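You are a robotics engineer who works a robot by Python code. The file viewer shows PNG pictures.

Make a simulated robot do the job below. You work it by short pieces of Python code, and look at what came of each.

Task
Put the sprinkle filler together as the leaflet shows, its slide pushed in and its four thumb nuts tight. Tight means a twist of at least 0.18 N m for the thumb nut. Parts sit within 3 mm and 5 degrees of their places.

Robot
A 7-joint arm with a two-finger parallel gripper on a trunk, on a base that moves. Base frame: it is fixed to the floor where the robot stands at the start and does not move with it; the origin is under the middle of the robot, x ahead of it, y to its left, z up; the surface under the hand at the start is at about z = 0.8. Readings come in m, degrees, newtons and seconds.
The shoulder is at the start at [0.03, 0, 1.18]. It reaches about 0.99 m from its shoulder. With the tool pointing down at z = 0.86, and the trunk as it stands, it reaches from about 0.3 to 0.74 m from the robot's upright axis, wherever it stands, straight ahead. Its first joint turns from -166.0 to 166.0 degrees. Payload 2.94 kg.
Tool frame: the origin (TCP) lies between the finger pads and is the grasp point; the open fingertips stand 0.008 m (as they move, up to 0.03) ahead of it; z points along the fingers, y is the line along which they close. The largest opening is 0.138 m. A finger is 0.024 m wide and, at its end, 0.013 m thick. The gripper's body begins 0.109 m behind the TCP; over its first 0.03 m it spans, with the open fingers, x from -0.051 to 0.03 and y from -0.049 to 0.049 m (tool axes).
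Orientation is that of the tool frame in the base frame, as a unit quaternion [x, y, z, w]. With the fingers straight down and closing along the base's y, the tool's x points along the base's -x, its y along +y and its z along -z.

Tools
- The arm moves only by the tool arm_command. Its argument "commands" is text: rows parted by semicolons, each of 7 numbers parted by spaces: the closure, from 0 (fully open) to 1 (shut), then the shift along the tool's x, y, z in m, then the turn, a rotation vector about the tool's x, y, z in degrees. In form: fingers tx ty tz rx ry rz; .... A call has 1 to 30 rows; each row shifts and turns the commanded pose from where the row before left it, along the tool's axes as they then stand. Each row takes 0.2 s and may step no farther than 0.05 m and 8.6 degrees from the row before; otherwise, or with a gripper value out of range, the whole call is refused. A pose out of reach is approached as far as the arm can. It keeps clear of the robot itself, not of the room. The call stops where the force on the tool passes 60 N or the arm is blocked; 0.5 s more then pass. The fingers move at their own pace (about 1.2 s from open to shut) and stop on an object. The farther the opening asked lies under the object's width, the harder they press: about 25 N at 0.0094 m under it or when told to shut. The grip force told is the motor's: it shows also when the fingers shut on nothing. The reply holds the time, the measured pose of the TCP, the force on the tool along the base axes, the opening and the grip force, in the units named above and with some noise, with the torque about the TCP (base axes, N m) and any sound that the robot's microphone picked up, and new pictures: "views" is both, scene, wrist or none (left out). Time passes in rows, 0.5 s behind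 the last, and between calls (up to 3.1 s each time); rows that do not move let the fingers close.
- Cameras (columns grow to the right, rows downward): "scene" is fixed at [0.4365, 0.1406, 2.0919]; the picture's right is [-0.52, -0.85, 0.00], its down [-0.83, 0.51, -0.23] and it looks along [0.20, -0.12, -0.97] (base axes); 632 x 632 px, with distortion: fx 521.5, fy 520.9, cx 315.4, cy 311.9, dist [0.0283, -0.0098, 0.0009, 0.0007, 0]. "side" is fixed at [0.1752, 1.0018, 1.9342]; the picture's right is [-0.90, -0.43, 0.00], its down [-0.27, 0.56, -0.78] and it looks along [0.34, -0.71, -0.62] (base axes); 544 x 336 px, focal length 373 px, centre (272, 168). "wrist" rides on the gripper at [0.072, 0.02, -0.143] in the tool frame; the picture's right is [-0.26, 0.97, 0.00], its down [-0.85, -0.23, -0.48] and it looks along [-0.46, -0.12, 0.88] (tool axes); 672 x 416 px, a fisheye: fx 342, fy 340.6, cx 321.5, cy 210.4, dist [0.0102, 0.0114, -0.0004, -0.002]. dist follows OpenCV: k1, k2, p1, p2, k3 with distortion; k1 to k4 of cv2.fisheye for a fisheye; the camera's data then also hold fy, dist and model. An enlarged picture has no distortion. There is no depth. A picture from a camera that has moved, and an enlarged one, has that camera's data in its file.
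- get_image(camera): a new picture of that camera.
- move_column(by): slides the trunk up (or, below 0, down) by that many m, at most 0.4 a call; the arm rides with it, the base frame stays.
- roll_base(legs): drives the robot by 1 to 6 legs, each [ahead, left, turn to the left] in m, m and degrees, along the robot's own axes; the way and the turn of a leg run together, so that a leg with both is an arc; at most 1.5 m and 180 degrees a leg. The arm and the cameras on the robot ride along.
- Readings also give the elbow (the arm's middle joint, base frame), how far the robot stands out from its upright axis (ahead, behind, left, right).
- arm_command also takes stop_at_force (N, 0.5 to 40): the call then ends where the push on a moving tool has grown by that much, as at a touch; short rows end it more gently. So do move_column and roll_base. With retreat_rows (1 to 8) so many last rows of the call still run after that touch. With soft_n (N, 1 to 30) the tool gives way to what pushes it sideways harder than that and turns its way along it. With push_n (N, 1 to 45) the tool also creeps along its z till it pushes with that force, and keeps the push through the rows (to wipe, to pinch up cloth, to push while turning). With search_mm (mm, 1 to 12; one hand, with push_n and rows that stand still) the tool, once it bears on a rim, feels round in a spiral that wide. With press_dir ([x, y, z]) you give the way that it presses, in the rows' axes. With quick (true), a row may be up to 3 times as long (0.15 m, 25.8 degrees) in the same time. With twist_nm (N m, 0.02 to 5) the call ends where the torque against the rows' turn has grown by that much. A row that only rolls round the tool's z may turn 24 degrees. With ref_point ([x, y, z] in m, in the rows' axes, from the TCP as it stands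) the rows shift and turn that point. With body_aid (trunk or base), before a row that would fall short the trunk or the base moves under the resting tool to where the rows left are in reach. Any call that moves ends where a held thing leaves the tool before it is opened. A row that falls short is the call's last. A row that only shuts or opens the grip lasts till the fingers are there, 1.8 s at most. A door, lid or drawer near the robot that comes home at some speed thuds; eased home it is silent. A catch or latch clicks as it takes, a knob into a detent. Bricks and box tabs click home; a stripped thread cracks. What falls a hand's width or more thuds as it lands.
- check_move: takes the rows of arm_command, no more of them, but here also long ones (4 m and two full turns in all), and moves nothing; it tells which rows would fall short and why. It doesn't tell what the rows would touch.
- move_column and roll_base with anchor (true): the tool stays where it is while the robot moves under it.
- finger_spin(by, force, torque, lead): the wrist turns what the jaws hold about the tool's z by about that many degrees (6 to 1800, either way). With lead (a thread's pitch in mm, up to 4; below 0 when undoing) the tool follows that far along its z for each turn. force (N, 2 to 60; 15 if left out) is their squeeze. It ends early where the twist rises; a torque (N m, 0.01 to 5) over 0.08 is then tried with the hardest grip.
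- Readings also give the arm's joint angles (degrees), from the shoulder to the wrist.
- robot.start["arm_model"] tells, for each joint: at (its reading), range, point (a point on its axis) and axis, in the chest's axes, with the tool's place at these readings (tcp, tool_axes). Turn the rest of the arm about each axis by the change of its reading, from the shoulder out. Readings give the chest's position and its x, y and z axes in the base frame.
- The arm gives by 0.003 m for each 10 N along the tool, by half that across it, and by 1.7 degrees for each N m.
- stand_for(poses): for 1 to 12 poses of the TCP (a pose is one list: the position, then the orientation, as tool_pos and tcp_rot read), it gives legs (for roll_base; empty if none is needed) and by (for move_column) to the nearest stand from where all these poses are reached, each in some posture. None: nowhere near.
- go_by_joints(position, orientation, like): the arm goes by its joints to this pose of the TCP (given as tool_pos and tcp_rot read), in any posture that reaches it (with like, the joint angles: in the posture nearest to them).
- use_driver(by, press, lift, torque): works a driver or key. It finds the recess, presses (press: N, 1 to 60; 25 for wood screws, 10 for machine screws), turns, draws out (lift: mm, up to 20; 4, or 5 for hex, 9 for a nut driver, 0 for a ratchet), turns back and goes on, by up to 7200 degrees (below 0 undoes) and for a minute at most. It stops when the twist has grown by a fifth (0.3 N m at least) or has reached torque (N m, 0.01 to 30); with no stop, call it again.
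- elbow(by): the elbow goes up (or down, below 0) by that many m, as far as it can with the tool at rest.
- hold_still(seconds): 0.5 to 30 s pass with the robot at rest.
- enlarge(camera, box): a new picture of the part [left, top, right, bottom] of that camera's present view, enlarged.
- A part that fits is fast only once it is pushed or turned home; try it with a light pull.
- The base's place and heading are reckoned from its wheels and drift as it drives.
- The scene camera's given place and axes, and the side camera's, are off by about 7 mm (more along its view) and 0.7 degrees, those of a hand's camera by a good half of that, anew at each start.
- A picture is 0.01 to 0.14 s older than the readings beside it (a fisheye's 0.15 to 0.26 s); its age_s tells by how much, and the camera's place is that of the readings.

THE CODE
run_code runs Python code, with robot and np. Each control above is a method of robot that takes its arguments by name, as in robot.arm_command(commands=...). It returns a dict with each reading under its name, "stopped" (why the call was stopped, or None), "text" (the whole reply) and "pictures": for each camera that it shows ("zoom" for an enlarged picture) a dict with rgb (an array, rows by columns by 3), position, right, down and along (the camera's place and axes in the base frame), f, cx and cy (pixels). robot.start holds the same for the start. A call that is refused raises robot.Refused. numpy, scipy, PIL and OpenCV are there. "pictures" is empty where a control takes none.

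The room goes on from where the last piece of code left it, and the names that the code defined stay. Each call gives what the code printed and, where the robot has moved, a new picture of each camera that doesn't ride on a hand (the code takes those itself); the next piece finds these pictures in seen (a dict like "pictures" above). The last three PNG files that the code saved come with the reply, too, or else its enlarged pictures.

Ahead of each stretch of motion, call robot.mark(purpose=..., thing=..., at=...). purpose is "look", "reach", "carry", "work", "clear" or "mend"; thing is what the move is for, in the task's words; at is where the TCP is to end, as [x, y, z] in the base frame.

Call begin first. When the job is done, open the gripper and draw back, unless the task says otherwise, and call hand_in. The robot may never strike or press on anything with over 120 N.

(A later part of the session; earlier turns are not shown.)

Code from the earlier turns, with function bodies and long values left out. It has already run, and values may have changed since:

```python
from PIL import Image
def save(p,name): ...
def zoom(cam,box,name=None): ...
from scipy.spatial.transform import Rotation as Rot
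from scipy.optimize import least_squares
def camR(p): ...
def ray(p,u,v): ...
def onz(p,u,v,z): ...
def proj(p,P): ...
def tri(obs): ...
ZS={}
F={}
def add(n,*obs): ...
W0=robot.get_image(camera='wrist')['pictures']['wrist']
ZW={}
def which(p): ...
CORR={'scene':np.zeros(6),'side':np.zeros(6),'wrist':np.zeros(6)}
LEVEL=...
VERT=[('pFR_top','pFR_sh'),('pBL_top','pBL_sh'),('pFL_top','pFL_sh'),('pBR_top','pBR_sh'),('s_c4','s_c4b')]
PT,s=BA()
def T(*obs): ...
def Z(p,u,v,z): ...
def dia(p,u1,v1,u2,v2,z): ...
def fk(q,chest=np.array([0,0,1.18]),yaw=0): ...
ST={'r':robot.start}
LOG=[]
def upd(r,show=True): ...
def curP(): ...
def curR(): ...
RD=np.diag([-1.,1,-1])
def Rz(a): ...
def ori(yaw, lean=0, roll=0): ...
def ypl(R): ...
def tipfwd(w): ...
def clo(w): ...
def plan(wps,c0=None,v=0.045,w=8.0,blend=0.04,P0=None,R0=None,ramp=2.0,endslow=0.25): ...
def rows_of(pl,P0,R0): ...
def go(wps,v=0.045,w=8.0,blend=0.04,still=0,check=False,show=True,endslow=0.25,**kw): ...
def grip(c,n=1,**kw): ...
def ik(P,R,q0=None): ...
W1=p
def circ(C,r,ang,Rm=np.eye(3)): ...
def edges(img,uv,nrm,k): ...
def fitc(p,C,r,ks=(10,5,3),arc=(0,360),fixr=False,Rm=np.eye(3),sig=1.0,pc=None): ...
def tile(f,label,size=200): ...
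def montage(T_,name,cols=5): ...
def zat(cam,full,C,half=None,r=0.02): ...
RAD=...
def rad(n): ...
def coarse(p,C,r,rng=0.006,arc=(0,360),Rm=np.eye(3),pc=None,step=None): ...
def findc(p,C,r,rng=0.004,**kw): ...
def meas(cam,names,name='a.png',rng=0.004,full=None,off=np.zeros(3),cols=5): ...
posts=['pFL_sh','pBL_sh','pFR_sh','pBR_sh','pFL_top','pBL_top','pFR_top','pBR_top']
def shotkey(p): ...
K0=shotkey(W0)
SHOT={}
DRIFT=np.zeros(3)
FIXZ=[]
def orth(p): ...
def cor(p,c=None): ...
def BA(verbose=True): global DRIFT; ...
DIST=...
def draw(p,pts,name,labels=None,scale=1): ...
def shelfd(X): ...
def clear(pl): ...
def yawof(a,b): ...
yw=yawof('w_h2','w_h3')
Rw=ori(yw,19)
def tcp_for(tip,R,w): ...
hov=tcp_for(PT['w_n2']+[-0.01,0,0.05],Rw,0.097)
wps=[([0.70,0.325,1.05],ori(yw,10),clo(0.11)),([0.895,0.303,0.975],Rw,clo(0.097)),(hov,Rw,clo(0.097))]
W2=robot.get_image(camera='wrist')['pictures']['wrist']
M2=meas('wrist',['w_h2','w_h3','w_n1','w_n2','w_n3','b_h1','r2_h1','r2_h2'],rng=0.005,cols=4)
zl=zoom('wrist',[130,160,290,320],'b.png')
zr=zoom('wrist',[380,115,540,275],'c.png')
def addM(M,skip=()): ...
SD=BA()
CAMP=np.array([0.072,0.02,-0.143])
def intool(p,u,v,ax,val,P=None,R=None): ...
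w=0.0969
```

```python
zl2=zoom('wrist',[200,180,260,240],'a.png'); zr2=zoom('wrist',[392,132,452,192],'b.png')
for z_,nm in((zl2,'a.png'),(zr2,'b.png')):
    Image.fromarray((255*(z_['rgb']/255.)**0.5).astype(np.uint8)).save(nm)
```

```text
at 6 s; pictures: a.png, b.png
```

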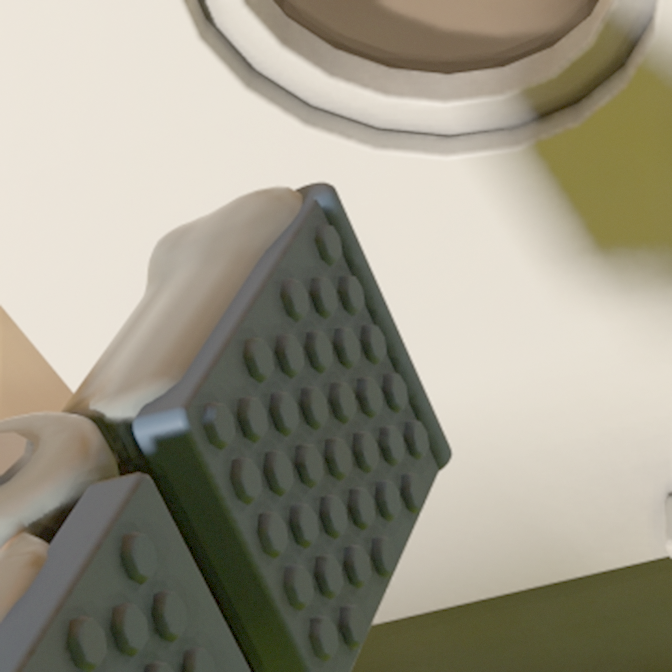

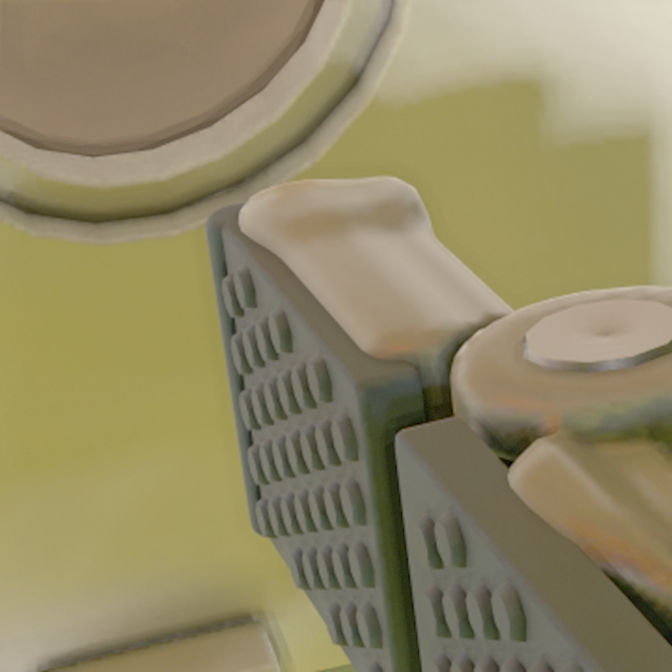

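```python
az,tl=np.radians(15.1),np.radians(28.43)
_r=np.array([-np.sin(az),np.cos(az),0]); _a=np.array([-np.cos(az)*np.sin(tl),-np.sin(az)*np.sin(tl),np.cos(tl)]); NOM=np.array([_r,np.cross(_a,_r),_a]); CAMP=np.array([0.0723,0.0195,-0.1429])
def toolpose(p,shot=True):
    R=orth(p); pos=np.array(p['position']); k=shotkey(p)
    if shot and k in SHOT: s=SHOT[k]; pos=pos+s[:3]; R=R@Rot.from_rotvec(s[3:]).as_matrix().T
    Rt=R.T@NOM; return pos-Rt@CAMP,Rt
FING=[(zl2,335,183,1,-1,.0969),(zl2,454,462,-1,-1,.0969),(zr2,205,215,1,1,.0969),(zr2,251,531,-1,1,.0969),(ZW['a'],269,428,1,-1,.1379),(ZW['a'],314,519,-1,-1,.1379),(ZW['b'],328,76,-1,1,.1379)]
FD=[camR(p)@ray(p,u,v) for p,u,v,*_ in FING]
def fingres(c,y):
    pos=CAMP+NOM.T@c[:3]; R=Rot.from_rotvec(c[3:]).as_matrix().T@NOM; r=[]
    for (p,u,v,sx_,sy_,w),d in zip(FING,FD):
        X=np.array([sx_*(0.012+y[0]),sy_*(w/2+y[1]),tipfwd(w)+(y[2] if w<.12 else y[3])]); e=R@(X-pos); e/=np.linalg.norm(e)
        r+=list(np.cross(e,d)[:2]*800)
    return np.r_[r,y[0]/.0006,y[1]/.0005,y[2]/.002,y[3]/.0006]
s=least_squares(lambda x:np.r_[fingres(x[:6],x[6:]),x[:6]/np.repeat([.0025,.0045],3)],np.zeros(10),x_scale=1e-3)
print(s.x,s.fun.round(1)); cov=np.linalg.inv(s.jac.T@s.jac); print(np.sqrt(np.diag(cov)))
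WP_mean=s.x[:6].copy(); WP_L=np.linalg.cholesky(np.linalg.inv(cov[:6,:6])).T
import inspect
def BA(verbose=True):
    global DRIFT
    names=list(F); idx={n:i for i,n in enumerate(names)}
    X0=np.array([PT[n] if n in PT else tri([(cor(p),u,v) for p,u,v in F[n]])[0] for n in names])
    keys=[];O=[];base={}
    for n in names:
        for p,u,v in F[n]:
            k=shotkey(p)
            if k not in base: base[k]=(np.array(p['position']),orth(p),which(p)); keys.append(k)
            d=camR(p)@ray(p,u,v); d/=np.linalg.norm(d); e1=np.cross(d,[0,1,0]); e1/=np.linalg.norm(e1); e2=np.cross(d,e1)
            wt={'scene':2500,'side':1500,'wrist':1200}[which(p)]
            O.append((keys.index(k),idx[n],e1*wt,e2*wt,n))
    oi=np.array([o[0] for o in O]);oj=np.array([o[1] for o in O]);E1=np.array([o[2] for o in O]);E2=np.array([o[3] for o in O])
    wk=[k for k in keys if base[k][2]=='wrist']; nS=len(wk); o0=21+6*nS
    Pk=np.array([base[k][0] for k in keys]);Rk=np.array([base[k][1] for k in keys])
    ci=np.array([{'scene':0,'side':1,'wrist':2}[base[k][2]] for k in keys]); si=np.array([wk.index(k) if k in wk else nS for k in keys]); dm=np.array([base[k][2]!='wrist' or k==K0 for k in keys])
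    LV=[[idx[n] for n in L if n in idx] for L in LEVEL]
    def res(x):
        C=x[:18].reshape(3,6)[ci]; S=np.vstack([x[21:o0].reshape(-1,6),np.zeros(6)])[si]; X=x[o0:].reshape(-1,3)
        pos=Pk+np.einsum('kji,kj->ki',Rk,C[:,:3])+S[:,:3]
        R=np.transpose(Rot.from_rotvec(C[:,3:]).as_matrix(),(0,2,1))@Rk@np.transpose(Rot.from_rotvec(S[:,3:]).as_matrix(),(0,2,1))
        D=Rz(np.degrees(x[20])); pos[dm]=pos[dm]@D.T+[x[18],x[19],0]; R[dm]=R[dm]@D.T
        c=np.einsum('oij,oj->oi',R[oi],X[oj]-pos[oi]); c/=np.linalg.norm(c,axis=1)[:,None]
        r=[(c*E1).sum(1),(c*E2).sum(1)]
        r+=[x[:12]/np.repeat([.005,.009,.005,.009],3),WP_L@(x[12:18]-WP_mean),x[18:21]/[.02,.02,.02],(x[21:o0].reshape(-1,6)/np.repeat([.0005,.0008],3)).ravel()]
        for L in LV: z=X[L,2]; r.append((z-z.mean())/0.0002)
        for a,b in VERT: r.append((X[idx[a],:2]-X[idx[b],:2])/0.0002)
        for (a,b),(c_,d_) in DIST: r.append([(np.linalg.norm(X[idx[a]]-X[idx[b]])-np.linalg.norm(X[idx[c_]]-X[idx[d_]]))/0.0002])
        for a,z,sg in FIXZ: r.append([(X[idx[a],2]-z)/sg])
        return np.concatenate(r)
    x0=np.r_[CORR['scene'],CORR['side'],CORR['wrist'],DRIFT,np.ravel([SHOT.get(k,np.zeros(6)) for k in wk]),X0.ravel()]
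    s=least_squares(res,x0,x_scale='jac',max_nfev=6); x=s.x
    CORR['scene'],CORR['side'],CORR['wrist']=x[:6],x[6:12],x[12:18]; DRIFT=x[18:21]
    for i,k in enumerate(wk): SHOT[k]=x[21+6*i:27+6*i]
    for n,i in idx.items(): PT[n]=x[o0+3*i:o0+3*i+3]
    cov=np.linalg.pinv(s.jac.T@s.jac); sd=np.sqrt(np.diag(cov)); no=len(O); e=np.hypot(s.fun[:no],s.fun[no:2*no])
    if verbose:
        print('wrist corr',CORR['wrist'],'sd',sd[12:18],'drift',DRIFT,'rms',np.sqrt(np.mean(e**2)))
        print('shots',[np.round(SHOT[k]*1000,1).tolist() for k in wk[-5:]])
        print('worst',[(O[i][4],int(O[i][0]),round(float(e[i]),1)) for i in np.argsort(-e)[:6]])
    return {n:sd[o0+3*i:o0+3*i+3] for n,i in idx.items()}
F['nutD']=[o for o in F['nutD'] if shotkey(o[0])!=K0]
SD=BA()
for n in ['w_h1','w_h2','w_h3','w_n1','w_n2','w_n3','b_h1','s_c4b','pFL_sh','pFL_top']: print(n,PT[n],SD[n])
print(toolpose(W2,False)[0],ypl(toolpose(W2,False)[1]))
```

```text
[ 0.0002 -0.0004  0.0003  0.0016  0.0009 -0.0005  0.      0.      0.0018
 -0.0002] [ 0.1  0.7 -0.9 -0.1  0.8  0.3  0.4 -0.2 -0.   1.1  0.2 -1.6 -0.6 -0.3
  0.1  0.   0.9 -0.3  0.1 -0.2  0.1  0.4  0.2 -0.1]
[0.0008 0.0008 0.0011 0.0041 0.0041 0.0016 0.0001 0.0004 0.0007 0.0006]
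wrist corr [ 0.0015 -0.0009  0.0014 -0.0004 -0.0055 -0.0017] sd [0.0003 0.0004 0.001  0.0013 0.0013 0.0012] drift [-0.0043 -0.0019 -0.0082] rms 0.44899647046354807
shots [[0.3, 0.2, 0.8, -0.3, -0.4, 0.3], [-0.3, -0.2, -0.8, -0.7, 0.6, -0.3], [0.0, -0.1, 0.0, 0.5, -0.2, 0.1]]
worst [('lidA_k', 0, 1.2), ('bushC', 4, 1.2), ('pFL_top', 4, 1.1), ('lidA_k', 1, 1.1), ('pFL_sh', 0, 1.1), ('b_c1', 0, 1.1)]
w_h1 [1.0161 0.3859 0.8218] [0.0011 0.0008 0.0012]
w_h2 [0.9204 0.4006 0.8217] [0.001  0.0006 0.0012]
w_h3 [0.8905 0.2073 0.8218] [0.0009 0.0006 0.0012]
w_n1 [0.9381 0.355  0.8218] [0.001  0.0006 0.0012]
w_n2 [0.9294 0.3003 0.8218] [0.001  0.0005 0.0012]
w_n3 [0.9207 0.2456 0.8218] [0.001  0.0006 0.0012]
b_h1 [0.8364 0.0576 0.8099] [0.0009 0.0007 0.0012]
s_c4b [0.7356 0.3551 0.8026] [0.0009 0.0007 0.0019]
pFL_sh [ 0.4616 -0.0992  0.9008] [0.0008 0.0008 0.0014]
pFL_top [ 0.4617 -0.0991  0.9587] [0.0008 0.0008 0.0013]
[0.9132 0.302  0.8962] [-8.9695 18.9456  0.182 ]
at 6 s; pictures: none, as the robot has not moved
```

```python
def tipfwd(w):
    s=(w/2-0.0145)/0.079; return 0.030-0.079*(1-np.sqrt(1-s*s))
def sync():
    """average of the reply's reading and the wrist picture's pose"""
    p=robot.get_image(camera='wrist')['pictures']['wrist']; P,R=toolpose(p,False); return p,P,R
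yw=yawof('w_h2','w_h3'); Rw=ori(yw,19)
gW=np.r_[PT['w_n2'][:2],0.8168]-Rw[:,2]*0.0175
robot.mark(purpose='reach',thing='white plate',at=list(gW))
r=go([(gW-Rw[:,2]*0.025,Rw,clo(0.097)),(gW,Rw,clo(0.097))],v=0.012,blend=0.015,stop_at_force=6); print(gW)
W3,P,R=sync(); save(W3,'a.png'); print(P,ypl(R))
zoom('wrist',[170,130,480,270],'b.png')
```

```text
t 9.5 pos [0.9241 0.3006 0.833 ] ypl [-8.96 19.06 -0.01] F [-0.5, -0.3, 3.8] T [-0.04, 0.02, -0.01] open 0.0972 gf 0.2 stop None
   q [-16.9, 74.9, 9.0, 46.5, -21.9, 42.4, 32.4] elbow [0.5307, 0.2324, 1.2399] chest [0.1463, 0.1797, 1.1806] {"joints allow a turn about the tool's z of": [160.0, -220.0]}
[0.9238 0.3012 0.8333]
[0.9235 0.3027 0.8339] [-8.9522 19.0595 -0.0112]
at 10 s; pictures: scene, side, a.png, b.png
```

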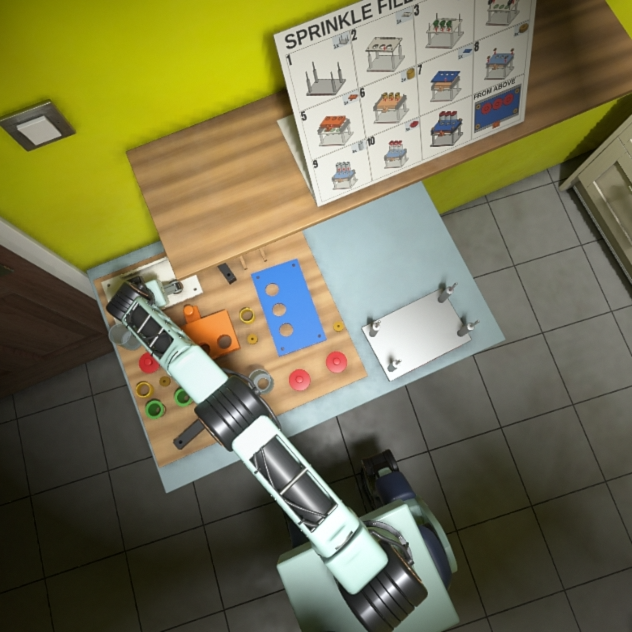

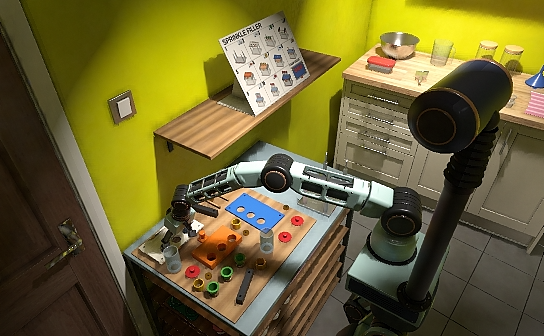

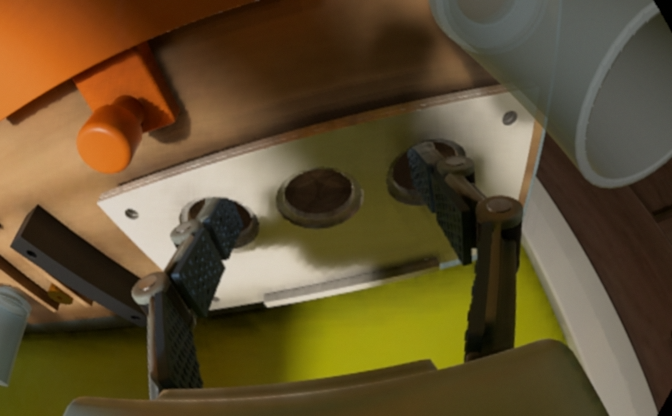

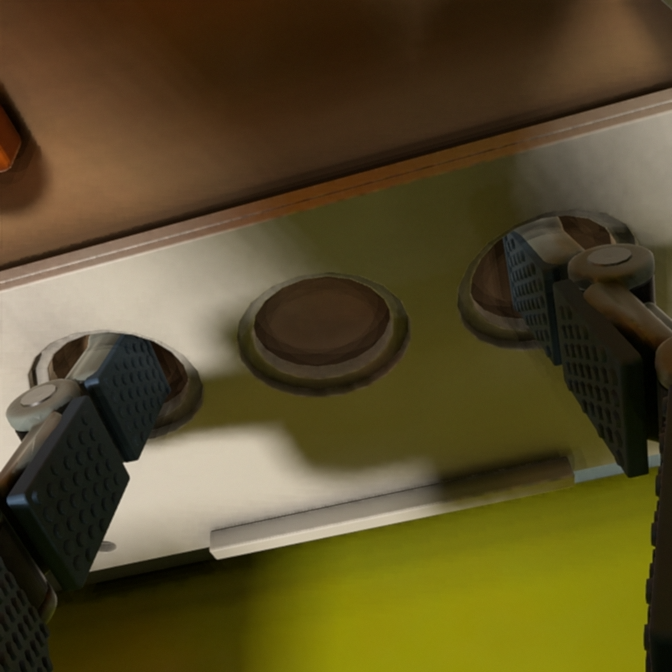

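```python
M3=meas('wrist',['w_h2','w_h3','w_n2','r2_h1','r2_h2'],rng=0.004,cols=5)
for i,l in enumerate(LOG): 
    ch=np.array(l['chest position']); ax=np.array(l['chest axes']); yaw=np.degrees(np.arctan2(ax[0][1],ax[0][0]))
    p,r_,_=fk(l['joint angles'],ch,yaw); print(l['tool_pos'],p,ypl(r_),yaw)
zoom('side',[135,205,215,262],'b.png')
z=zoom('wrist',[90,130,330,230]); Image.fromarray((255*(z['rgb']/255.)**0.6).astype(np.uint8)).save('c.png')
```

```text
w_h2 d(mm) [1.3 2.7] dia 8.3 inl 0.88
w_h3 d(mm) [ 0.6 -2.9] dia 8.4 inl 0.96
w_n2 d(mm) [ 0.4 -0. ] dia 42.8 inl 0.58
r2_h1 d(mm) [-0.6  1.1] dia 9.5 inl 0.15
r2_h2 d(mm) [3.  2.1] dia 9.6 inl 0.31
[0.5622, 0.0581, 1.1147] [0.5614 0.0582 1.1154] [-8.4751 -0.0457 -0.0552] -8.470421183186426
[0.9132, 0.302, 0.8972] [0.9127 0.3007 0.8971] [-8.8504 18.9624 -0.0066] -8.476088134007494
[0.9241, 0.3006, 0.833] [0.9226 0.301  0.8342] [-8.8389 19.0539 -0.0259] -8.476088134007494
at 10 s; pictures: a.png, b.png, c.png
```

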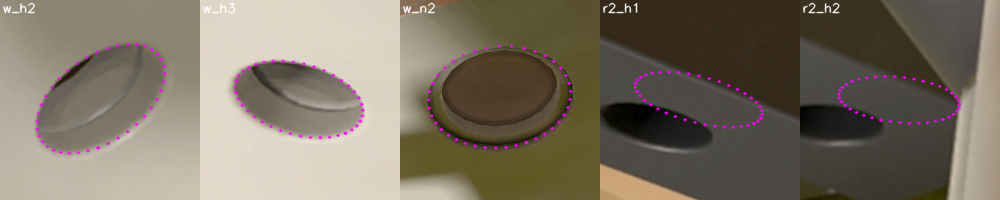

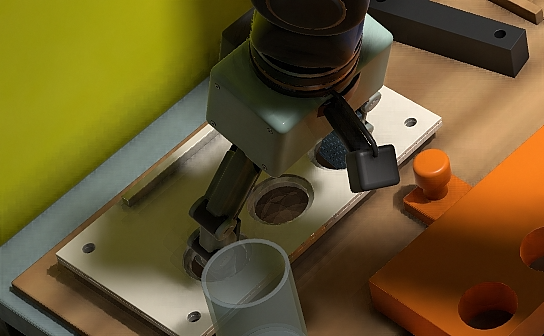

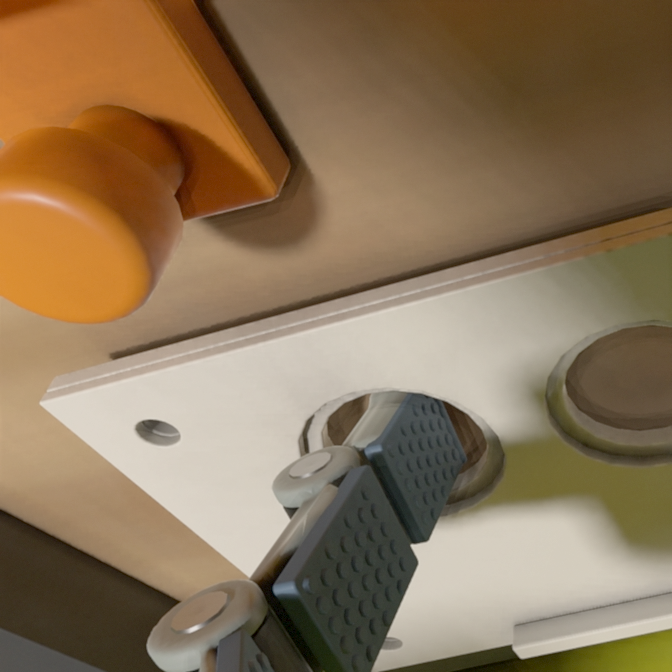

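```python
addM(M3,skip=('r2_h1','r2_h2'))
SD=BA()
M3b=meas('wrist',['r2_h1','r2_h2'],rng=0.006,cols=2)
for n in ['w_h1','w_h2','w_h3','w_n1','w_n2','w_n3','b_h1','s_c4b','pFL_sh','pFL_top']: print(n,PT[n],SD[n])
print(np.linalg.norm(PT['w_h2']-PT['w_h3']),np.linalg.norm(PT['w_h2']-PT['w_h1']))
```

```text
wrist corr [ 0.0012 -0.0009  0.001  -0.0006 -0.0041 -0.0022] sd [0.0002 0.0004 0.001  0.0012 0.0012 0.0011] drift [-0.0037 -0.0016 -0.0078] rms 0.5290951734389331
shots [[-0.4, 0.5, 1.9, -0.3, -0.2, 0.3], [0.7, -0.5, -1.3, -0.0, -0.0, -0.1], [-0.2, 0.0, -0.7, -0.5, 0.5, 0.0], [0.0, -0.0, 0.1, 0.5, -0.2, 0.0]]
worst [('w_h2', 2, 2.1), ('w_n2', 2, 1.7), ('w_n2', 3, 1.6), ('w_h3', 2, 1.4), ('w_h2', 3, 1.4), ('w_h3', 3, 1.3)]
r2_h1 d(mm) [ 0.2 -2.2] dia 8.0 inl 0.97
r2_h2 d(mm) [ 0.9 -1.8] dia 7.9 inl 0.93
w_h1 [1.0142 0.3863 0.8241] [0.001  0.0007 0.001 ]
w_h2 [0.9188 0.4008 0.8242] [0.0009 0.0005 0.001 ]
w_h3 [0.8893 0.2081 0.8242] [0.0008 0.0005 0.001 ]
w_n1 [0.9363 0.3552 0.8241] [0.0009 0.0005 0.001 ]
w_n2 [0.9275 0.3009 0.824 ] [0.0009 0.0004 0.001 ]
w_n3 [0.9191 0.2464 0.8241] [0.0008 0.0005 0.001 ]
b_h1 [0.8356 0.0587 0.8117] [0.0008 0.0006 0.0011]
s_c4b [0.7347 0.3552 0.8046] [0.0009 0.0006 0.0018]
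pFL_sh [ 0.462  -0.0983  0.9019] [0.0008 0.0008 0.0013]
pFL_top [ 0.4621 -0.0983  0.9597] [0.0008 0.0008 0.0012]
0.1949818709889734 0.09649746562086223
at 10 s; pictures: a.png
```

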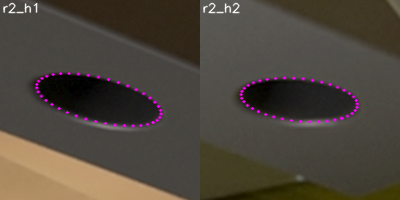

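```python
for k,v in SHOT.items(): print(k[:3],(v*1000).round(1))
print(shotkey(W2)[:3],shotkey(M2['w_h3']['p'])[:3],W2['age_s'],M2['w_h3']['p']['age_s'],shotkey(W3)[:3],shotkey(M3['w_h3']['p'])[:3])
for Wf,M in((W2,M2),(W3,M3)):
    for n in ('w_h2','w_h3'):
        pc=cor(Wf); f=findc(Wf,M[n]['C'],.004,0.002,ks=(2,1.5),sig=0.5); z=M[n]['p']
        print(n,Z(Wf,*f['uv'],.824),Z(z,*M[n]['uv'],.824))
r=robot.hold_still(seconds=0.5); upd(r)
W3b,P,R=sync(); print(P,ypl(R))
M3c=meas('wrist',['w_h2','w_h3','r2_h1','r2_h2'],rng=0.004,cols=4)
```

```text
(np.float64(0.494), np.float64(0.089), np.float64(1.2592)) [-0.2  0.  -0.7 -0.5  0.5  0. ]
(np.float64(0.3564), np.float64(-0.0374), np.float64(1.2591)) [ 0.  -0.   0.1  0.5 -0.2  0. ]
(np.float64(0.8028), np.float64(0.3387), np.float64(1.0079)) [-0.4  0.5  1.9 -0.3 -0.2  0.3]
(np.float64(0.8129), np.float64(0.3399), np.float64(0.9454)) [ 0.7 -0.5 -1.3 -0.  -0.  -0.1]
(np.float64(0.8028), np.float64(0.3387), np.float64(1.0079)) (np.float64(0.8028), np.float64(0.3387), np.float64(1.0079)) 0.227 0.227 (np.float64(0.8129), np.float64(0.3399), np.float64(0.9454)) (np.float64(0.8129), np.float64(0.3399), np.float64(0.9454))
w_h2 [0.9182 0.4001 0.824 ] [0.9187 0.4005 0.824 ]
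w_h3 [0.8887 0.2081 0.824 ] [0.8892 0.2083 0.824 ]
w_h2 [0.9187 0.4009 0.824 ] [0.9192 0.4011 0.824 ]
w_h3 [0.889  0.2076 0.824 ] [0.8896 0.2075 0.824 ]
t 10.0 pos [0.9241 0.3006 0.833 ] ypl [-8.96 19.06 -0.01] F [-0.5, -0.1, 3.5] T [-0.05, 0.04, 0.0] open 0.0972 gf 0.1 stop None
   q [-16.9, 74.9, 9.0, 46.4, -21.9, 42.4, 32.4] elbow [0.5307, 0.2324, 1.2399] chest [0.1463, 0.1797, 1.1806] {'mean force': [0.23, 0.04, 3.42]}
[0.9235 0.3027 0.834 ] [-8.9485 19.0533 -0.0163]
w_h2 d(mm) [1.  1.5] dia 8.2 inl 0.90
w_h3 d(mm) [ 0.4 -1.4] dia 8.2 inl 0.99
r2_h1 d(mm) [ 0.4 -4.4] dia 8.1 inl 0.99
r2_h2 d(mm) [ 2.3 -3.8] dia 8.0 inl 0.93
at 10 s; pictures: scene, side, a.png
```

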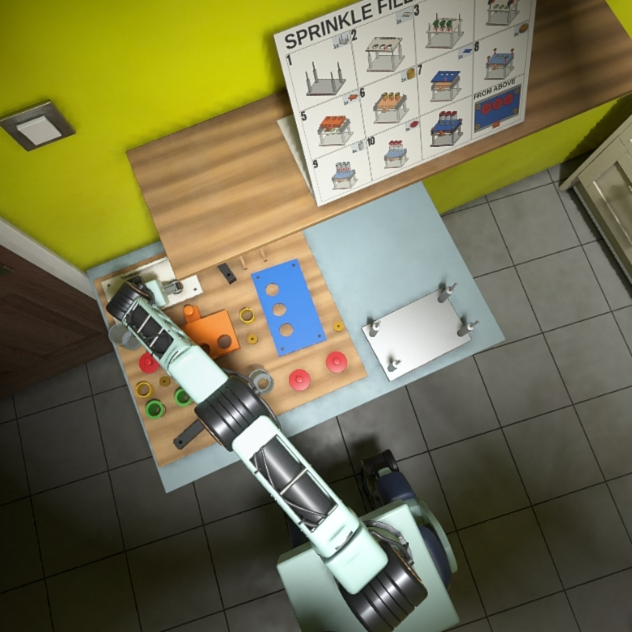

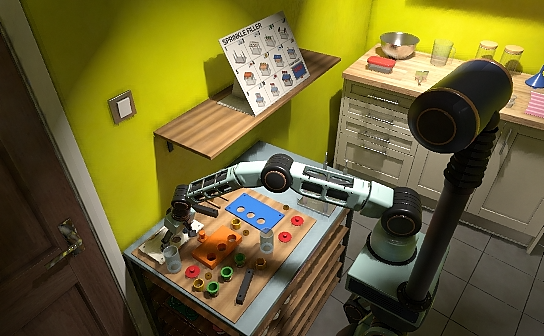

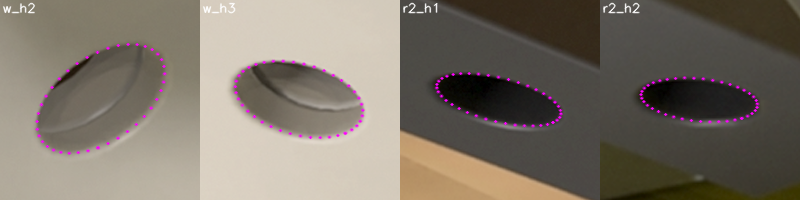

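```python
addM(M3b)
FIXZ.append(('s_c4b',0.808,0.0008))
src=inspect.getsource(BA) if False else None
import types
def BA(verbose=True,sp=.0009,sr=.0009):
    global DRIFT
    names=list(F); idx={n:i for i,n in enumerate(names)}
    X0=np.array([PT[n] if n in PT else tri([(cor(p),u,v) for p,u,v in F[n]])[0] for n in names])
    keys=[];O=[];base={}
    for n in names:
        for p,u,v in F[n]:
            k=shotkey(p)
            if k not in base: base[k]=(np.array(p['position']),orth(p),which(p)); keys.append(k)
            d=camR(p)@ray(p,u,v); d/=np.linalg.norm(d); e1=np.cross(d,[0,1,0]); e1/=np.linalg.norm(e1); e2=np.cross(d,e1)
            wt={'scene':2500,'side':1500,'wrist':1000}[which(p)]
            O.append((keys.index(k),idx[n],e1*wt,e2*wt,n))
    oi=np.array([o[0] for o in O]);oj=np.array([o[1] for o in O]);E1=np.array([o[2] for o in O]);E2=np.array([o[3] for o in O])
    wk=[k for k in keys if base[k][2]=='wrist']; nS=len(wk); o0=21+6*nS
    Pk=np.array([base[k][0] for k in keys]);Rk=np.array([base[k][1] for k in keys])
    ci=np.array([{'scene':0,'side':1,'wrist':2}[base[k][2]] for k in keys]); si=np.array([wk.index(k) if k in wk else nS for k in keys]); dm=np.array([base[k][2]!='wrist' or k==K0 for k in keys])
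    LV=[[idx[n] for n in L if n in idx] for L in LEVEL]
    def res(x):
        C=x[:18].reshape(3,6)[ci]; S=np.vstack([x[21:o0].reshape(-1,6),np.zeros(6)])[si]; X=x[o0:].reshape(-1,3)
        pos=Pk+np.einsum('kji,kj->ki',Rk,C[:,:3])+S[:,:3]
        R=np.transpose(Rot.from_rotvec(C[:,3:]).as_matrix(),(0,2,1))@Rk@np.transpose(Rot.from_rotvec(S[:,3:]).as_matrix(),(0,2,1))
        D=Rz(np.degrees(x[20])); pos[dm]=pos[dm]@D.T+[x[18],x[19],0]; R[dm]=R[dm]@D.T
        c=np.einsum('oij,oj->oi',R[oi],X[oj]-pos[oi]); c/=np.linalg.norm(c,axis=1)[:,None]
        r=[(c*E1).sum(1),(c*E2).sum(1)]
        r+=[x[:12]/np.repeat([.005,.009,.005,.009],3),WP_L@(x[12:18]-WP_mean),x[18:21]/[.02,.02,.02],(x[21:o0].reshape(-1,6)/np.repeat([sp,sr],3)).ravel()]
        for L in LV: z=X[L,2]; r.append((z-z.mean())/0.0002)
        for a,b in VERT: r.append((X[idx[a],:2]-X[idx[b],:2])/0.0002)
        for (a,b),(c_,d_) in DIST: r.append([(np.linalg.norm(X[idx[a]]-X[idx[b]])-np.linalg.norm(X[idx[c_]]-X[idx[d_]]))/0.0002])
        for a,z,sg in FIXZ: r.append([(X[idx[a],2]-z)/sg])
        return np.concatenate(r)
    x0=np.r_[CORR['scene'],CORR['side'],CORR['wrist'],DRIFT,np.ravel([SHOT.get(k,np.zeros(6)) for k in wk]),X0.ravel()]
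    s=least_squares(res,x0,x_scale='jac',max_nfev=6); x=s.x
    CORR['scene'],CORR['side'],CORR['wrist']=x[:6],x[6:12],x[12:18]; DRIFT=x[18:21]
    for i,k in enumerate(wk): SHOT[k]=x[21+6*i:27+6*i]
    for n,i in idx.items(): PT[n]=x[o0+3*i:o0+3*i+3]
    cov=np.linalg.pinv(s.jac.T@s.jac); sd=np.sqrt(np.diag(cov)); no=len(O); e=np.hypot(s.fun[:no],s.fun[no:2*no])
    if verbose:
        print('wrist corr',CORR['wrist'],'sd',sd[12:18],'drift',DRIFT,'rms',np.sqrt(np.mean(e**2)))
        for k in wk: print('  shot',np.array(k[:3]),np.round(SHOT[k]*1000,1))
        print('worst',[(O[i][4],int(O[i][0]),round(float(e[i]),1)) for i in np.argsort(-e)[:6]])
    return {n:sd[o0+3*i:o0+3*i+3] for n,i in idx.items()}
SD=BA()
for n in ['w_h1','w_h2','w_h3','w_n1','w_n2','w_n3','b_h1','s_c4b','pFL_sh','pFL_top']: print(n,PT[n],SD[n])
print(np.linalg.norm(PT['w_h2']-PT['w_h3']),np.linalg.norm(PT['w_h2']-PT['w_h1']))
P,R=toolpose(W3); print(P,ypl(R),'hole in tool',R.T@(PT['w_n2']-[0,0,.005]-P))
```

```text
wrist corr [ 0.0011 -0.0007 -0.     -0.0007 -0.0036 -0.0016] sd [0.0003 0.0004 0.0009 0.0014 0.0014 0.0012] drift [-0.0037 -0.0011 -0.0079] rms 0.47002535078588453
  shot [0.8028 0.3387 1.0079] [-0.5  0.5  2.6 -0.5 -0.1  0.3]
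  shot [0.8129 0.3399 0.9454] [ 0.9 -0.6 -1.1  0.3 -0.1 -0.1]
  shot [0.494  0.089  1.2592] [-0.4  0.2 -0.8 -0.5  0.4  0. ]
  shot [ 0.3564 -0.0374  1.2591] [ 0.1 -0.   0.   0.3 -0.2  0. ]
worst [('w_n2', 2, 1.6), ('w_n2', 3, 1.6), ('w_h2', 2, 1.1), ('lidA_k', 1, 1.1), ('lidA_k', 0, 1.1), ('bushC', 5, 1.1)]
w_h1 [1.0137 0.3863 0.8253] [0.0011 0.0009 0.001 ]
w_h2 [0.9183 0.4009 0.8253] [0.001  0.0007 0.001 ]
w_h3 [0.8887 0.2083 0.8254] [0.0009 0.0007 0.001 ]
w_n1 [0.9358 0.3555 0.8253] [0.001  0.0007 0.001 ]
w_n2 [0.9269 0.301  0.8252] [0.001  0.0006 0.001 ]
w_n3 [0.9186 0.2465 0.8253] [0.0009 0.0007 0.001 ]
b_h1 [0.8349 0.0591 0.8133] [0.0009 0.0008 0.0011]
s_c4b [0.734  0.3553 0.8076] [0.0009 0.0008 0.0007]
pFL_sh [ 0.4617 -0.0977  0.9029] [0.001  0.001  0.0012]
pFL_top [ 0.4617 -0.0977  0.9608] [0.001  0.001  0.0012]
0.1948948627374195 0.09643728913666556
[0.9244 0.3021 0.8328] [-8.9644 19.0648  0.0068] hole in tool [ 0.0016 -0.0007  0.0128]
at 10 s; pictures: none, as the robot has not moved
```

```python
c=clo(0.070)
robot.mark(purpose='reach',thing='white plate',at=list(curP()+[-0.003,0,0.0044]))
r=robot.arm_command(commands='%.3f 0.0016 -0.0005 -0.0052 0 0 0; %.3f 0 0 0 0 0 0; %.3f 0 0 0 0 0 0; %.3f 0 0 0 0 0 0'%(clo(0.097),clo(0.088),c,c)); ST['c']=c; upd(r)
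W4,P,R=sync(); save(W4,'a.png'); print(P,ypl(R))
M4=meas('wrist',['w_h2','w_h3','w_n2'],name='b.png',rng=0.004,cols=3)
```

```text
t 11.5 pos [0.9202 0.2993 0.8379] ypl [-8.84 19.17 -0.02] F [-0.7, -0.4, 3.3] T [0.0, -0.01, 0.01] open 0.0747 gf 9.9 stop None
   q [-16.8, 73.6, 8.8, 48.5, -22.0, 41.6, 32.8] elbow [0.5254, 0.2311, 1.2493] chest [0.1463, 0.1797, 1.1806] {'mean force': [-0.86, -0.38, 2.57], "joints allow a turn about the tool's z of": [160.0, -220.0]}
[0.9217 0.2993 0.8389] [-9.0047 19.2262  0.0246]
w_h2 d(mm) [ 2.3 -1.8] dia 8.2 inl 0.90
w_h3 d(mm) [ 1.9 -5.1] dia 8.2 inl 1.00
w_n2 d(mm) [ 2.7 -3.6] dia 43.5 inl 0.68
at 12 s; pictures: scene, side, a.png, b.png
```

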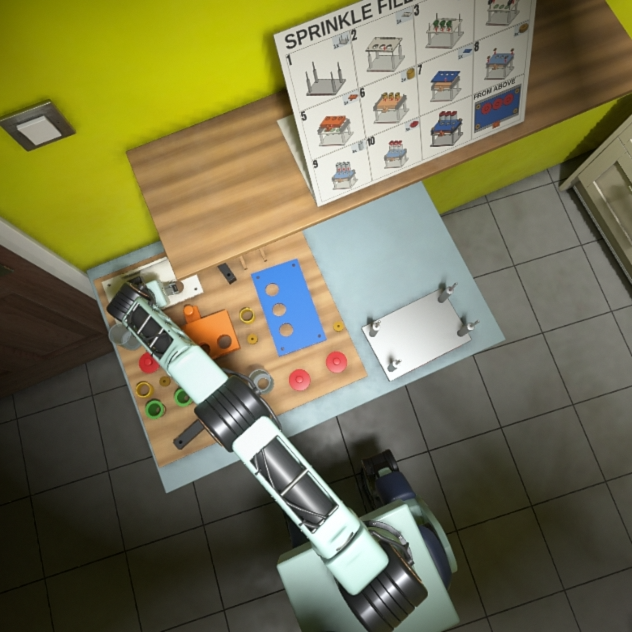

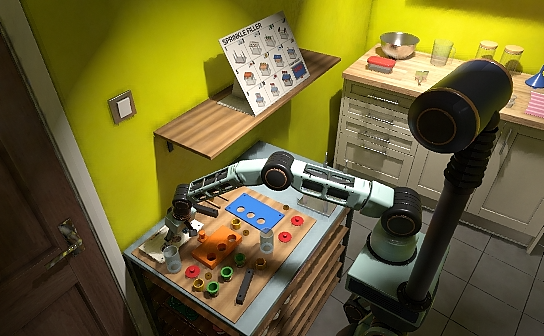

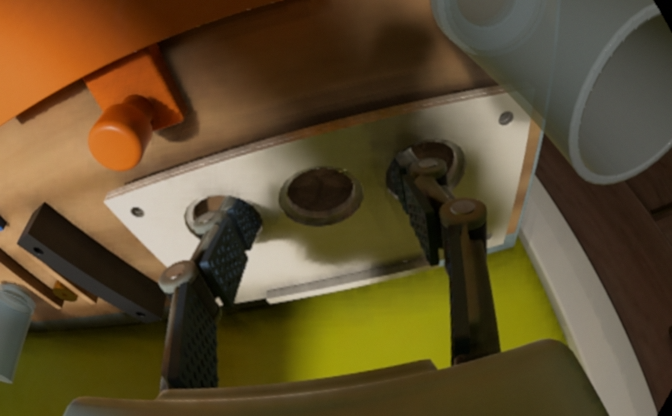

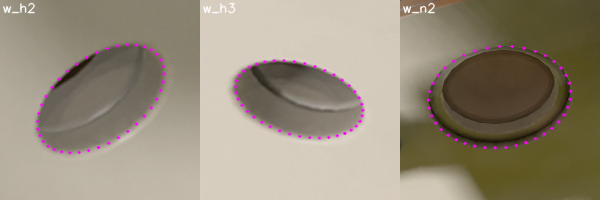

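```python
r=grip(clo(0.055),3)
W4,P,R=sync(); print(P,ypl(R))
def bright(z,name,g=0.55): Image.fromarray((255*(z['rgb']/255.)**g).astype(np.uint8)).save(name)
bright(zoom('wrist',[175,175,275,275]),'a.png'); bright(zoom('wrist',[375,125,475,225]),'b.png')
M4=meas('wrist',['w_h2','w_h3','w_n2'],name='c.png',rng=0.006,cols=3)
```

```text
t 12.5 pos [0.9198 0.2997 0.8379] ypl [-8.86 19.28  0.11] F [-0.6, -1.6, 4.3] T [-0.04, 0.13, 0.0] open 0.0743 gf 23.9 stop None
   q [-16.8, 73.4, 8.7, 48.9, -22.0, 41.3, 33.0] elbow [0.5271, 0.2313, 1.2494] chest [0.1463, 0.1797, 1.1806] {'mean force': [-0.26, -0.48, 3.07], "joints allow a turn about the tool's z of": [160.0, -220.0]}
[0.9205 0.3006 0.8383] [-8.9946 19.2256  0.0212]
w_h2 d(mm) [ 0.5 -0.8] dia 8.2 inl 0.93
w_h3 d(mm) [ 0.3 -3.1] dia 8.1 inl 0.89
w_n2 d(mm) [ 1. -2.] dia 43.3 inl 0.76
at 13 s; pictures: scene, side, a.png, b.png, c.png
```

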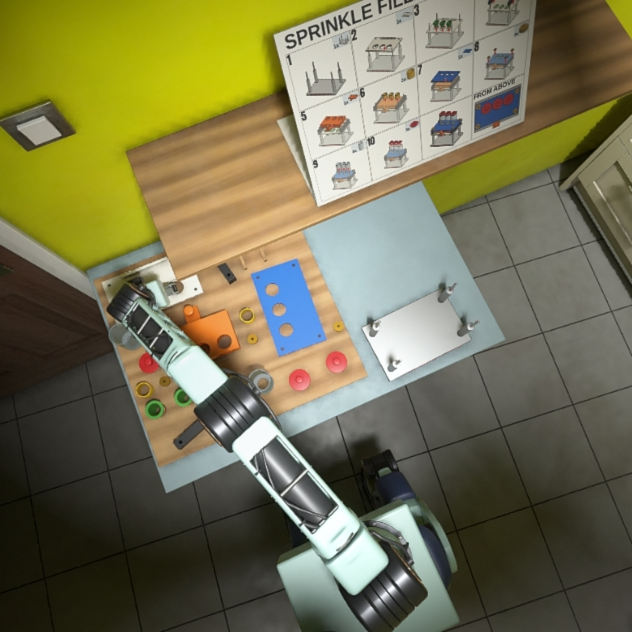

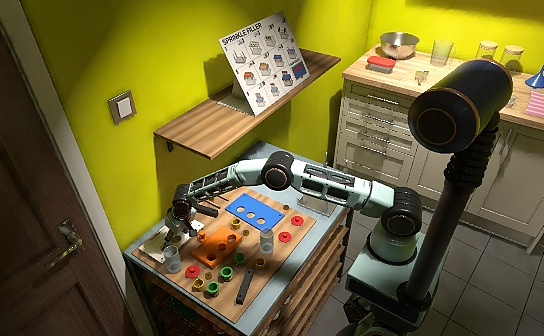

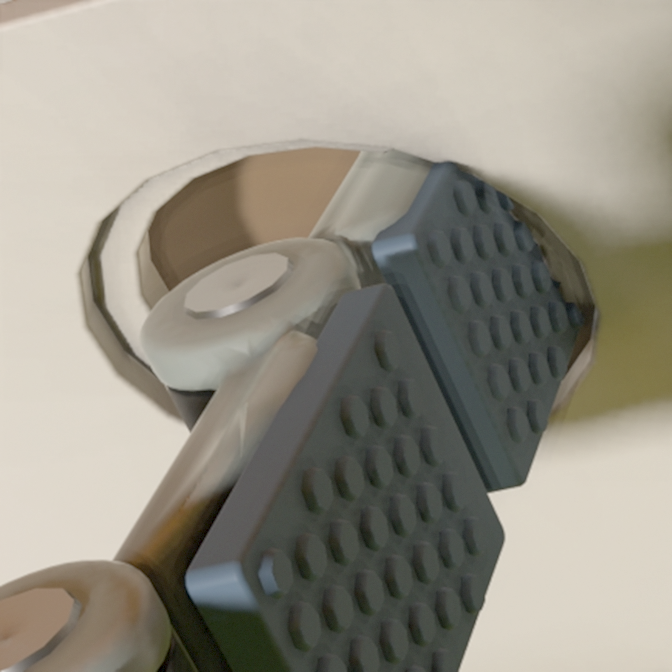

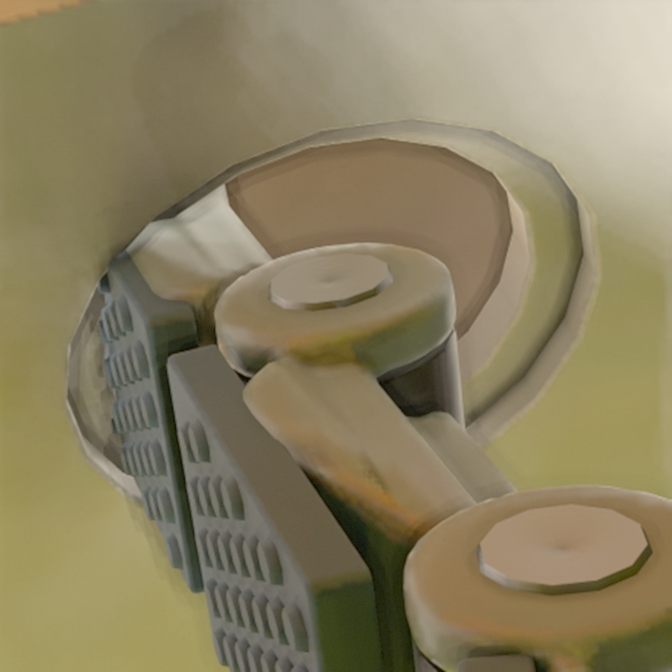

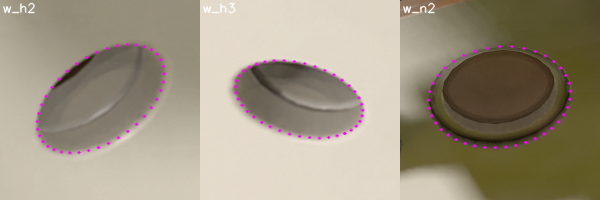

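```python
c=ST['c']; Rg=curR(); P=curP()
up=P+[0,0,0.125]
robot.mark(purpose='carry',thing='white plate',at=list(up))
r=go([(up,Rg,c)],v=0.025)
W5,P,R=sync(); save(W5,'a.png'); print(P,ypl(R))
```

```text
t 15.1 pos [0.9205 0.2998 0.9626] ypl [-8.35 18.71 -0.14] F [0.6, 1.3, -1.9] T [-0.03, 0.04, -0.01] open 0.0743 gf 24.3 stop None
   q [-15.1, 62.2, 12.5, 50.0, -22.1, 52.1, 30.4] elbow [0.5108, 0.2202, 1.3174] chest [0.148, 0.1794, 1.1759] {"joints allow a turn about the tool's z of": [160.0, -210.0]}
[0.9217 0.2998 0.9637] [-8.5146 18.8492 -0.1291]
at 15 s; pictures: scene, side, a.png
```

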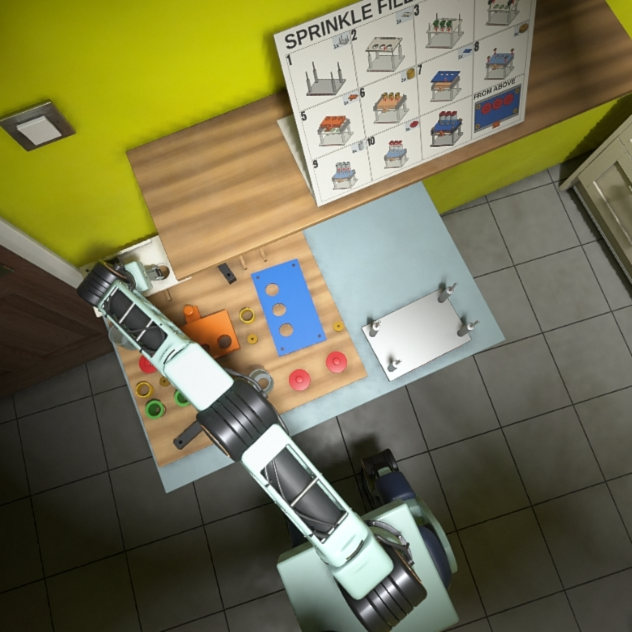

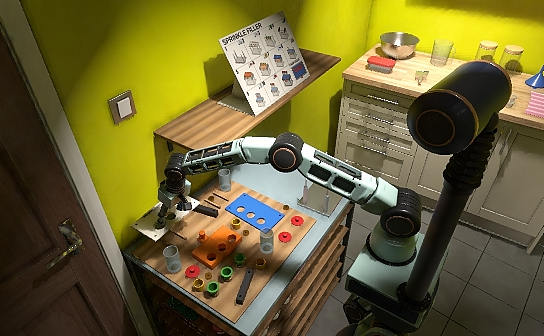

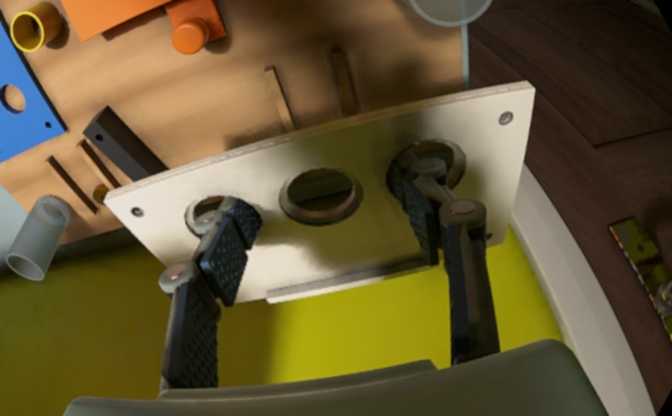

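```python
def tcam(p):
    c=CORR['wrist']; q=dict(p); q['position']=CAMP+NOM.T@c[:3]; q['right'],q['down'],q['along']=Rot.from_rotvec(c[3:]).as_matrix().T@NOM; return q
def zt(full,C,r):
    pc=tcam(full); uv=proj(pc,C)[0]; H,W=full['rgb'].shape[:2]
    half=max(r/np.linalg.norm(C-pc['position'])*342*1.5+8,50)
    b=[max(0,uv[0]-half),max(0,uv[1]-half),min(W,uv[0]+half),min(H,uv[1]+half)]
    return zoom('wrist',[int(round(x)) for x in b])
def mtool(items,Rm,name='a.png',rng=0.003,cols=4,full=None):
    """items: name->(centre in tool frame, radius[, arc]); Rm: plane axes in tool frame"""
    full=robot.get_image(camera='wrist')['pictures']['wrist'] if full is None else full
    out={};T_=[]
    for n,it in items.items():
        C,r=np.array(it[0]),it[1]; z=zt(full,C,r+rng); f=findc(z,C,r,rng,Rm=Rm,pc=tcam(z),arc=it[2] if len(it)>2 else (0,360)); out[n]=f
        f['o']=tcam(z)['position']; f['d']=ray(tcam(z),*f['uv'])
        T_.append(tile(f,n)); print(n,'d(mm)',np.round(Rm.T@(f['C']-C)*1000,1)[:2],'dia %.1f inl %.2f'%(f['r']*2000,f['inl']))
    if name: montage(T_,name,cols)
    return out
def solve_obj(M,model,R0,t0,tilt_sd=0.3,z_sd=0.003):
    """pose of a rigid thing in the tool frame from measured rays"""
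    def f(x):
        R=R0@Rot.from_rotvec(x[3:]).as_matrix(); t=t0+R0@x[:3]; r=[]
        for n in model:
            if n in M:
                e=R@np.array(model[n])+t-M[n]['o']; r+=list(np.cross(e,M[n]['d'])/0.0001)
        return np.r_[r,x[3:5]/np.radians(tilt_sd),x[2]/z_sd,x[:2]/0.02,x[5]/0.2]
    s=least_squares(f,np.zeros(6),x_scale=1e-3); x=s.x
    print('  solve: shift mm',(x[:3]*1000).round(2),'rot deg',np.degrees(x[3:]).round(2),'res mm',(np.abs(s.fun[:-6]).max()*0.1).round(2))
    return R0@Rot.from_rotvec(x[3:]).as_matrix(),t0+R0@x[:3]
HA,HB=0.0482,0.09745
cW=(PT['w_h1']+PT['w_h3'])/2; RWo=Rz(yawof('w_h2','w_h3'))
for n in ['w_h1','w_h2','w_h3','w_n1','w_n2','w_n3']: print(n,RWo.T@(PT[n]-cW))
NX=float((RWo.T@(PT['w_n2']-cW))[0])
WM={'FL':[-HA,HB,0],'FR':[-HA,-HB,0],'BL':[HA,HB,0],'n2':[NX,0,0]}
P4,R4=toolpose(W4,False); R0=R4.T@RWo; t0=R4.T@(cW+[0,-.002,0.001]-P4)
Mh=mtool({n:(R0@np.array(WM[n])+t0,.004 if n!='n2' else .0216) for n in WM},R0,rng=0.004)
Rwh,twh=solve_obj({k:Mh[k] for k in('FL','FR','n2')},WM,R0,t0)
print(twh,'level tool ypl',ypl(Rwh.T))
```

```text
w_h1 [ 0.0482  0.0975 -0.    ]
w_h2 [-0.0482  0.0974 -0.    ]
w_h3 [-0.0482 -0.0975  0.    ]
w_n1 [-0.0241  0.0551 -0.    ]
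w_n2 [-0.0246 -0.     -0.0001]
w_n3 [-0.0245 -0.0552  0.    ]
FL d(mm) [-0.5  0.6] dia 8.1 inl 0.97
FR d(mm) [-0.3 -0.1] dia 8.1 inl 0.86
BL d(mm) [-0.3  0.8] dia 7.8 inl 0.62
n2 d(mm) [-0.   0.2] dia 43.1 inl 0.72
  solve: shift mm [-0.75  0.37  0.7 ] rot deg [ 0.01 -0.24  0.06] res mm 0.09
[-0.025  -0.      0.0206] level tool ypl [-0.2976 18.9856  0.0132]
at 15 s; pictures: a.png
```

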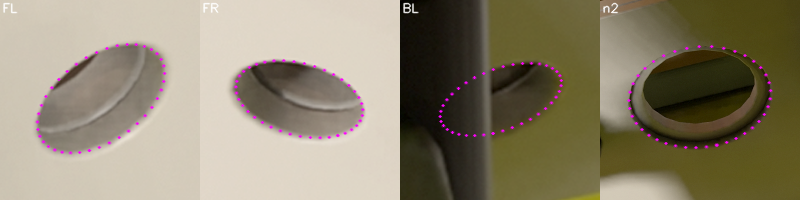

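```python
def fix_from_map():
    C=np.mean([PT[n] for n in posts[:4]],0); a=(yawof('pFL_sh','pFR_sh')+yawof('pBL_sh','pBR_sh'))/2; return C,a
FC,FY=fix_from_map(); ZT=PT['pFL_top'][2]; print(FC,FY,ZT)
def tool_for(Robj,tobj,Rh,th):
    R=Robj@Rh.T; return np.array(tobj)-R@th,R
Ph,Rh_=tool_for(Rz(FY),[FC[0],FC[1],ZT+0.006+0.012],Rwh,twh); print(Ph,ypl(Rh_))
c=ST['c']
wps=[([0.68,0.27,1.01],curR(),c),([Ph[0]+0.03,Ph[1]+0.12,1.035],Rh_,c),(Ph+[0,0,0.04],Rh_,c),(Ph,Rh_,c)]
pl,_,_=plan(wps,blend=0.12,v=0.042); o=clear(pl); print(np.array([p[0] for p in pl]))
```

```text
[ 0.5    -0.1994  0.903 ] -5.673874102224 0.960771630195294
[ 0.4698 -0.1963  0.9901] [-5.9715 18.9856  0.0132]
min shelf clearance [0.051 0.052 0.045 0.036 0.052 0.074 0.099 0.119 0.136 0.15  0.162 0.174
 0.186 0.199 0.212 0.224 0.233 0.24  0.245 0.25  0.254 0.257] ik err 0.0 q end [ 52.  22.   0. 119.  30.  32. -80.]
[[ 0.9049  0.2979  0.9657]
 [ 0.8738  0.294   0.9718]
 [ 0.8349  0.2892  0.9795]
 [ 0.796   0.2844  0.9871]
 [ 0.7589  0.2769  0.9944]
 [ 0.7252  0.2643  1.0007]
 [ 0.6949  0.2467  1.0062]
 [ 0.668   0.224   1.0109]
 [ 0.6445  0.1962  1.0147]
 [ 0.6245  0.1633  1.0177]
 [ 0.6061  0.1279  1.0203]
 [ 0.5877  0.0926  1.0228]
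 [ 0.5693  0.0572  1.0254]
 [ 0.5509  0.0218  1.0279]
 [ 0.5325 -0.0135  1.0305]
 [ 0.5149 -0.0492  1.0326]
 [ 0.5001 -0.0859  1.0335]
 [ 0.4881 -0.1238  1.033 ]
 [ 0.4783 -0.1624  1.0315]
 [ 0.4705 -0.1936  1.0224]
 [ 0.4698 -0.1963  1.0001]
 [ 0.4698 -0.1963  0.9901]]
at 15 s; pictures: none, as the robot has not moved
```

```python
wps=[([0.67,0.315,1.01],curR(),c),([Ph[0]+0.03,Ph[1]+0.12,1.035],Rh_,c),(Ph+[0,0,0.04],Rh_,c),(Ph,Rh_,c)]
robot.mark(purpose='carry',thing='white plate',at=list(Ph))
r=go(wps,blend=0.11,v=0.042,endslow=0.15)
W6,P,R=sync(); save(W6,'a.png'); print(P,ypl(R))
```

```text
t 20.0 pos [ 0.467  -0.1937  0.9875] ypl [-6.2  19.12  0.23] F [0.1, 0.6, -1.8] T [0.04, 0.1, 0.0] open 0.0743 gf 23.9 stop None
   q [58.1, 22.6, 6.8, 119.4, 27.0, 29.7, -77.0] elbow [0.247, 0.022, 1.4983] chest [0.1464, 0.179, 1.1799] {"joints allow a turn about the tool's z of": [280.0, -170.0]}
[ 0.4688 -0.1919  0.9885] [-6.3304 19.2139  0.3512]
at 20 s; pictures: scene, side, a.png
```

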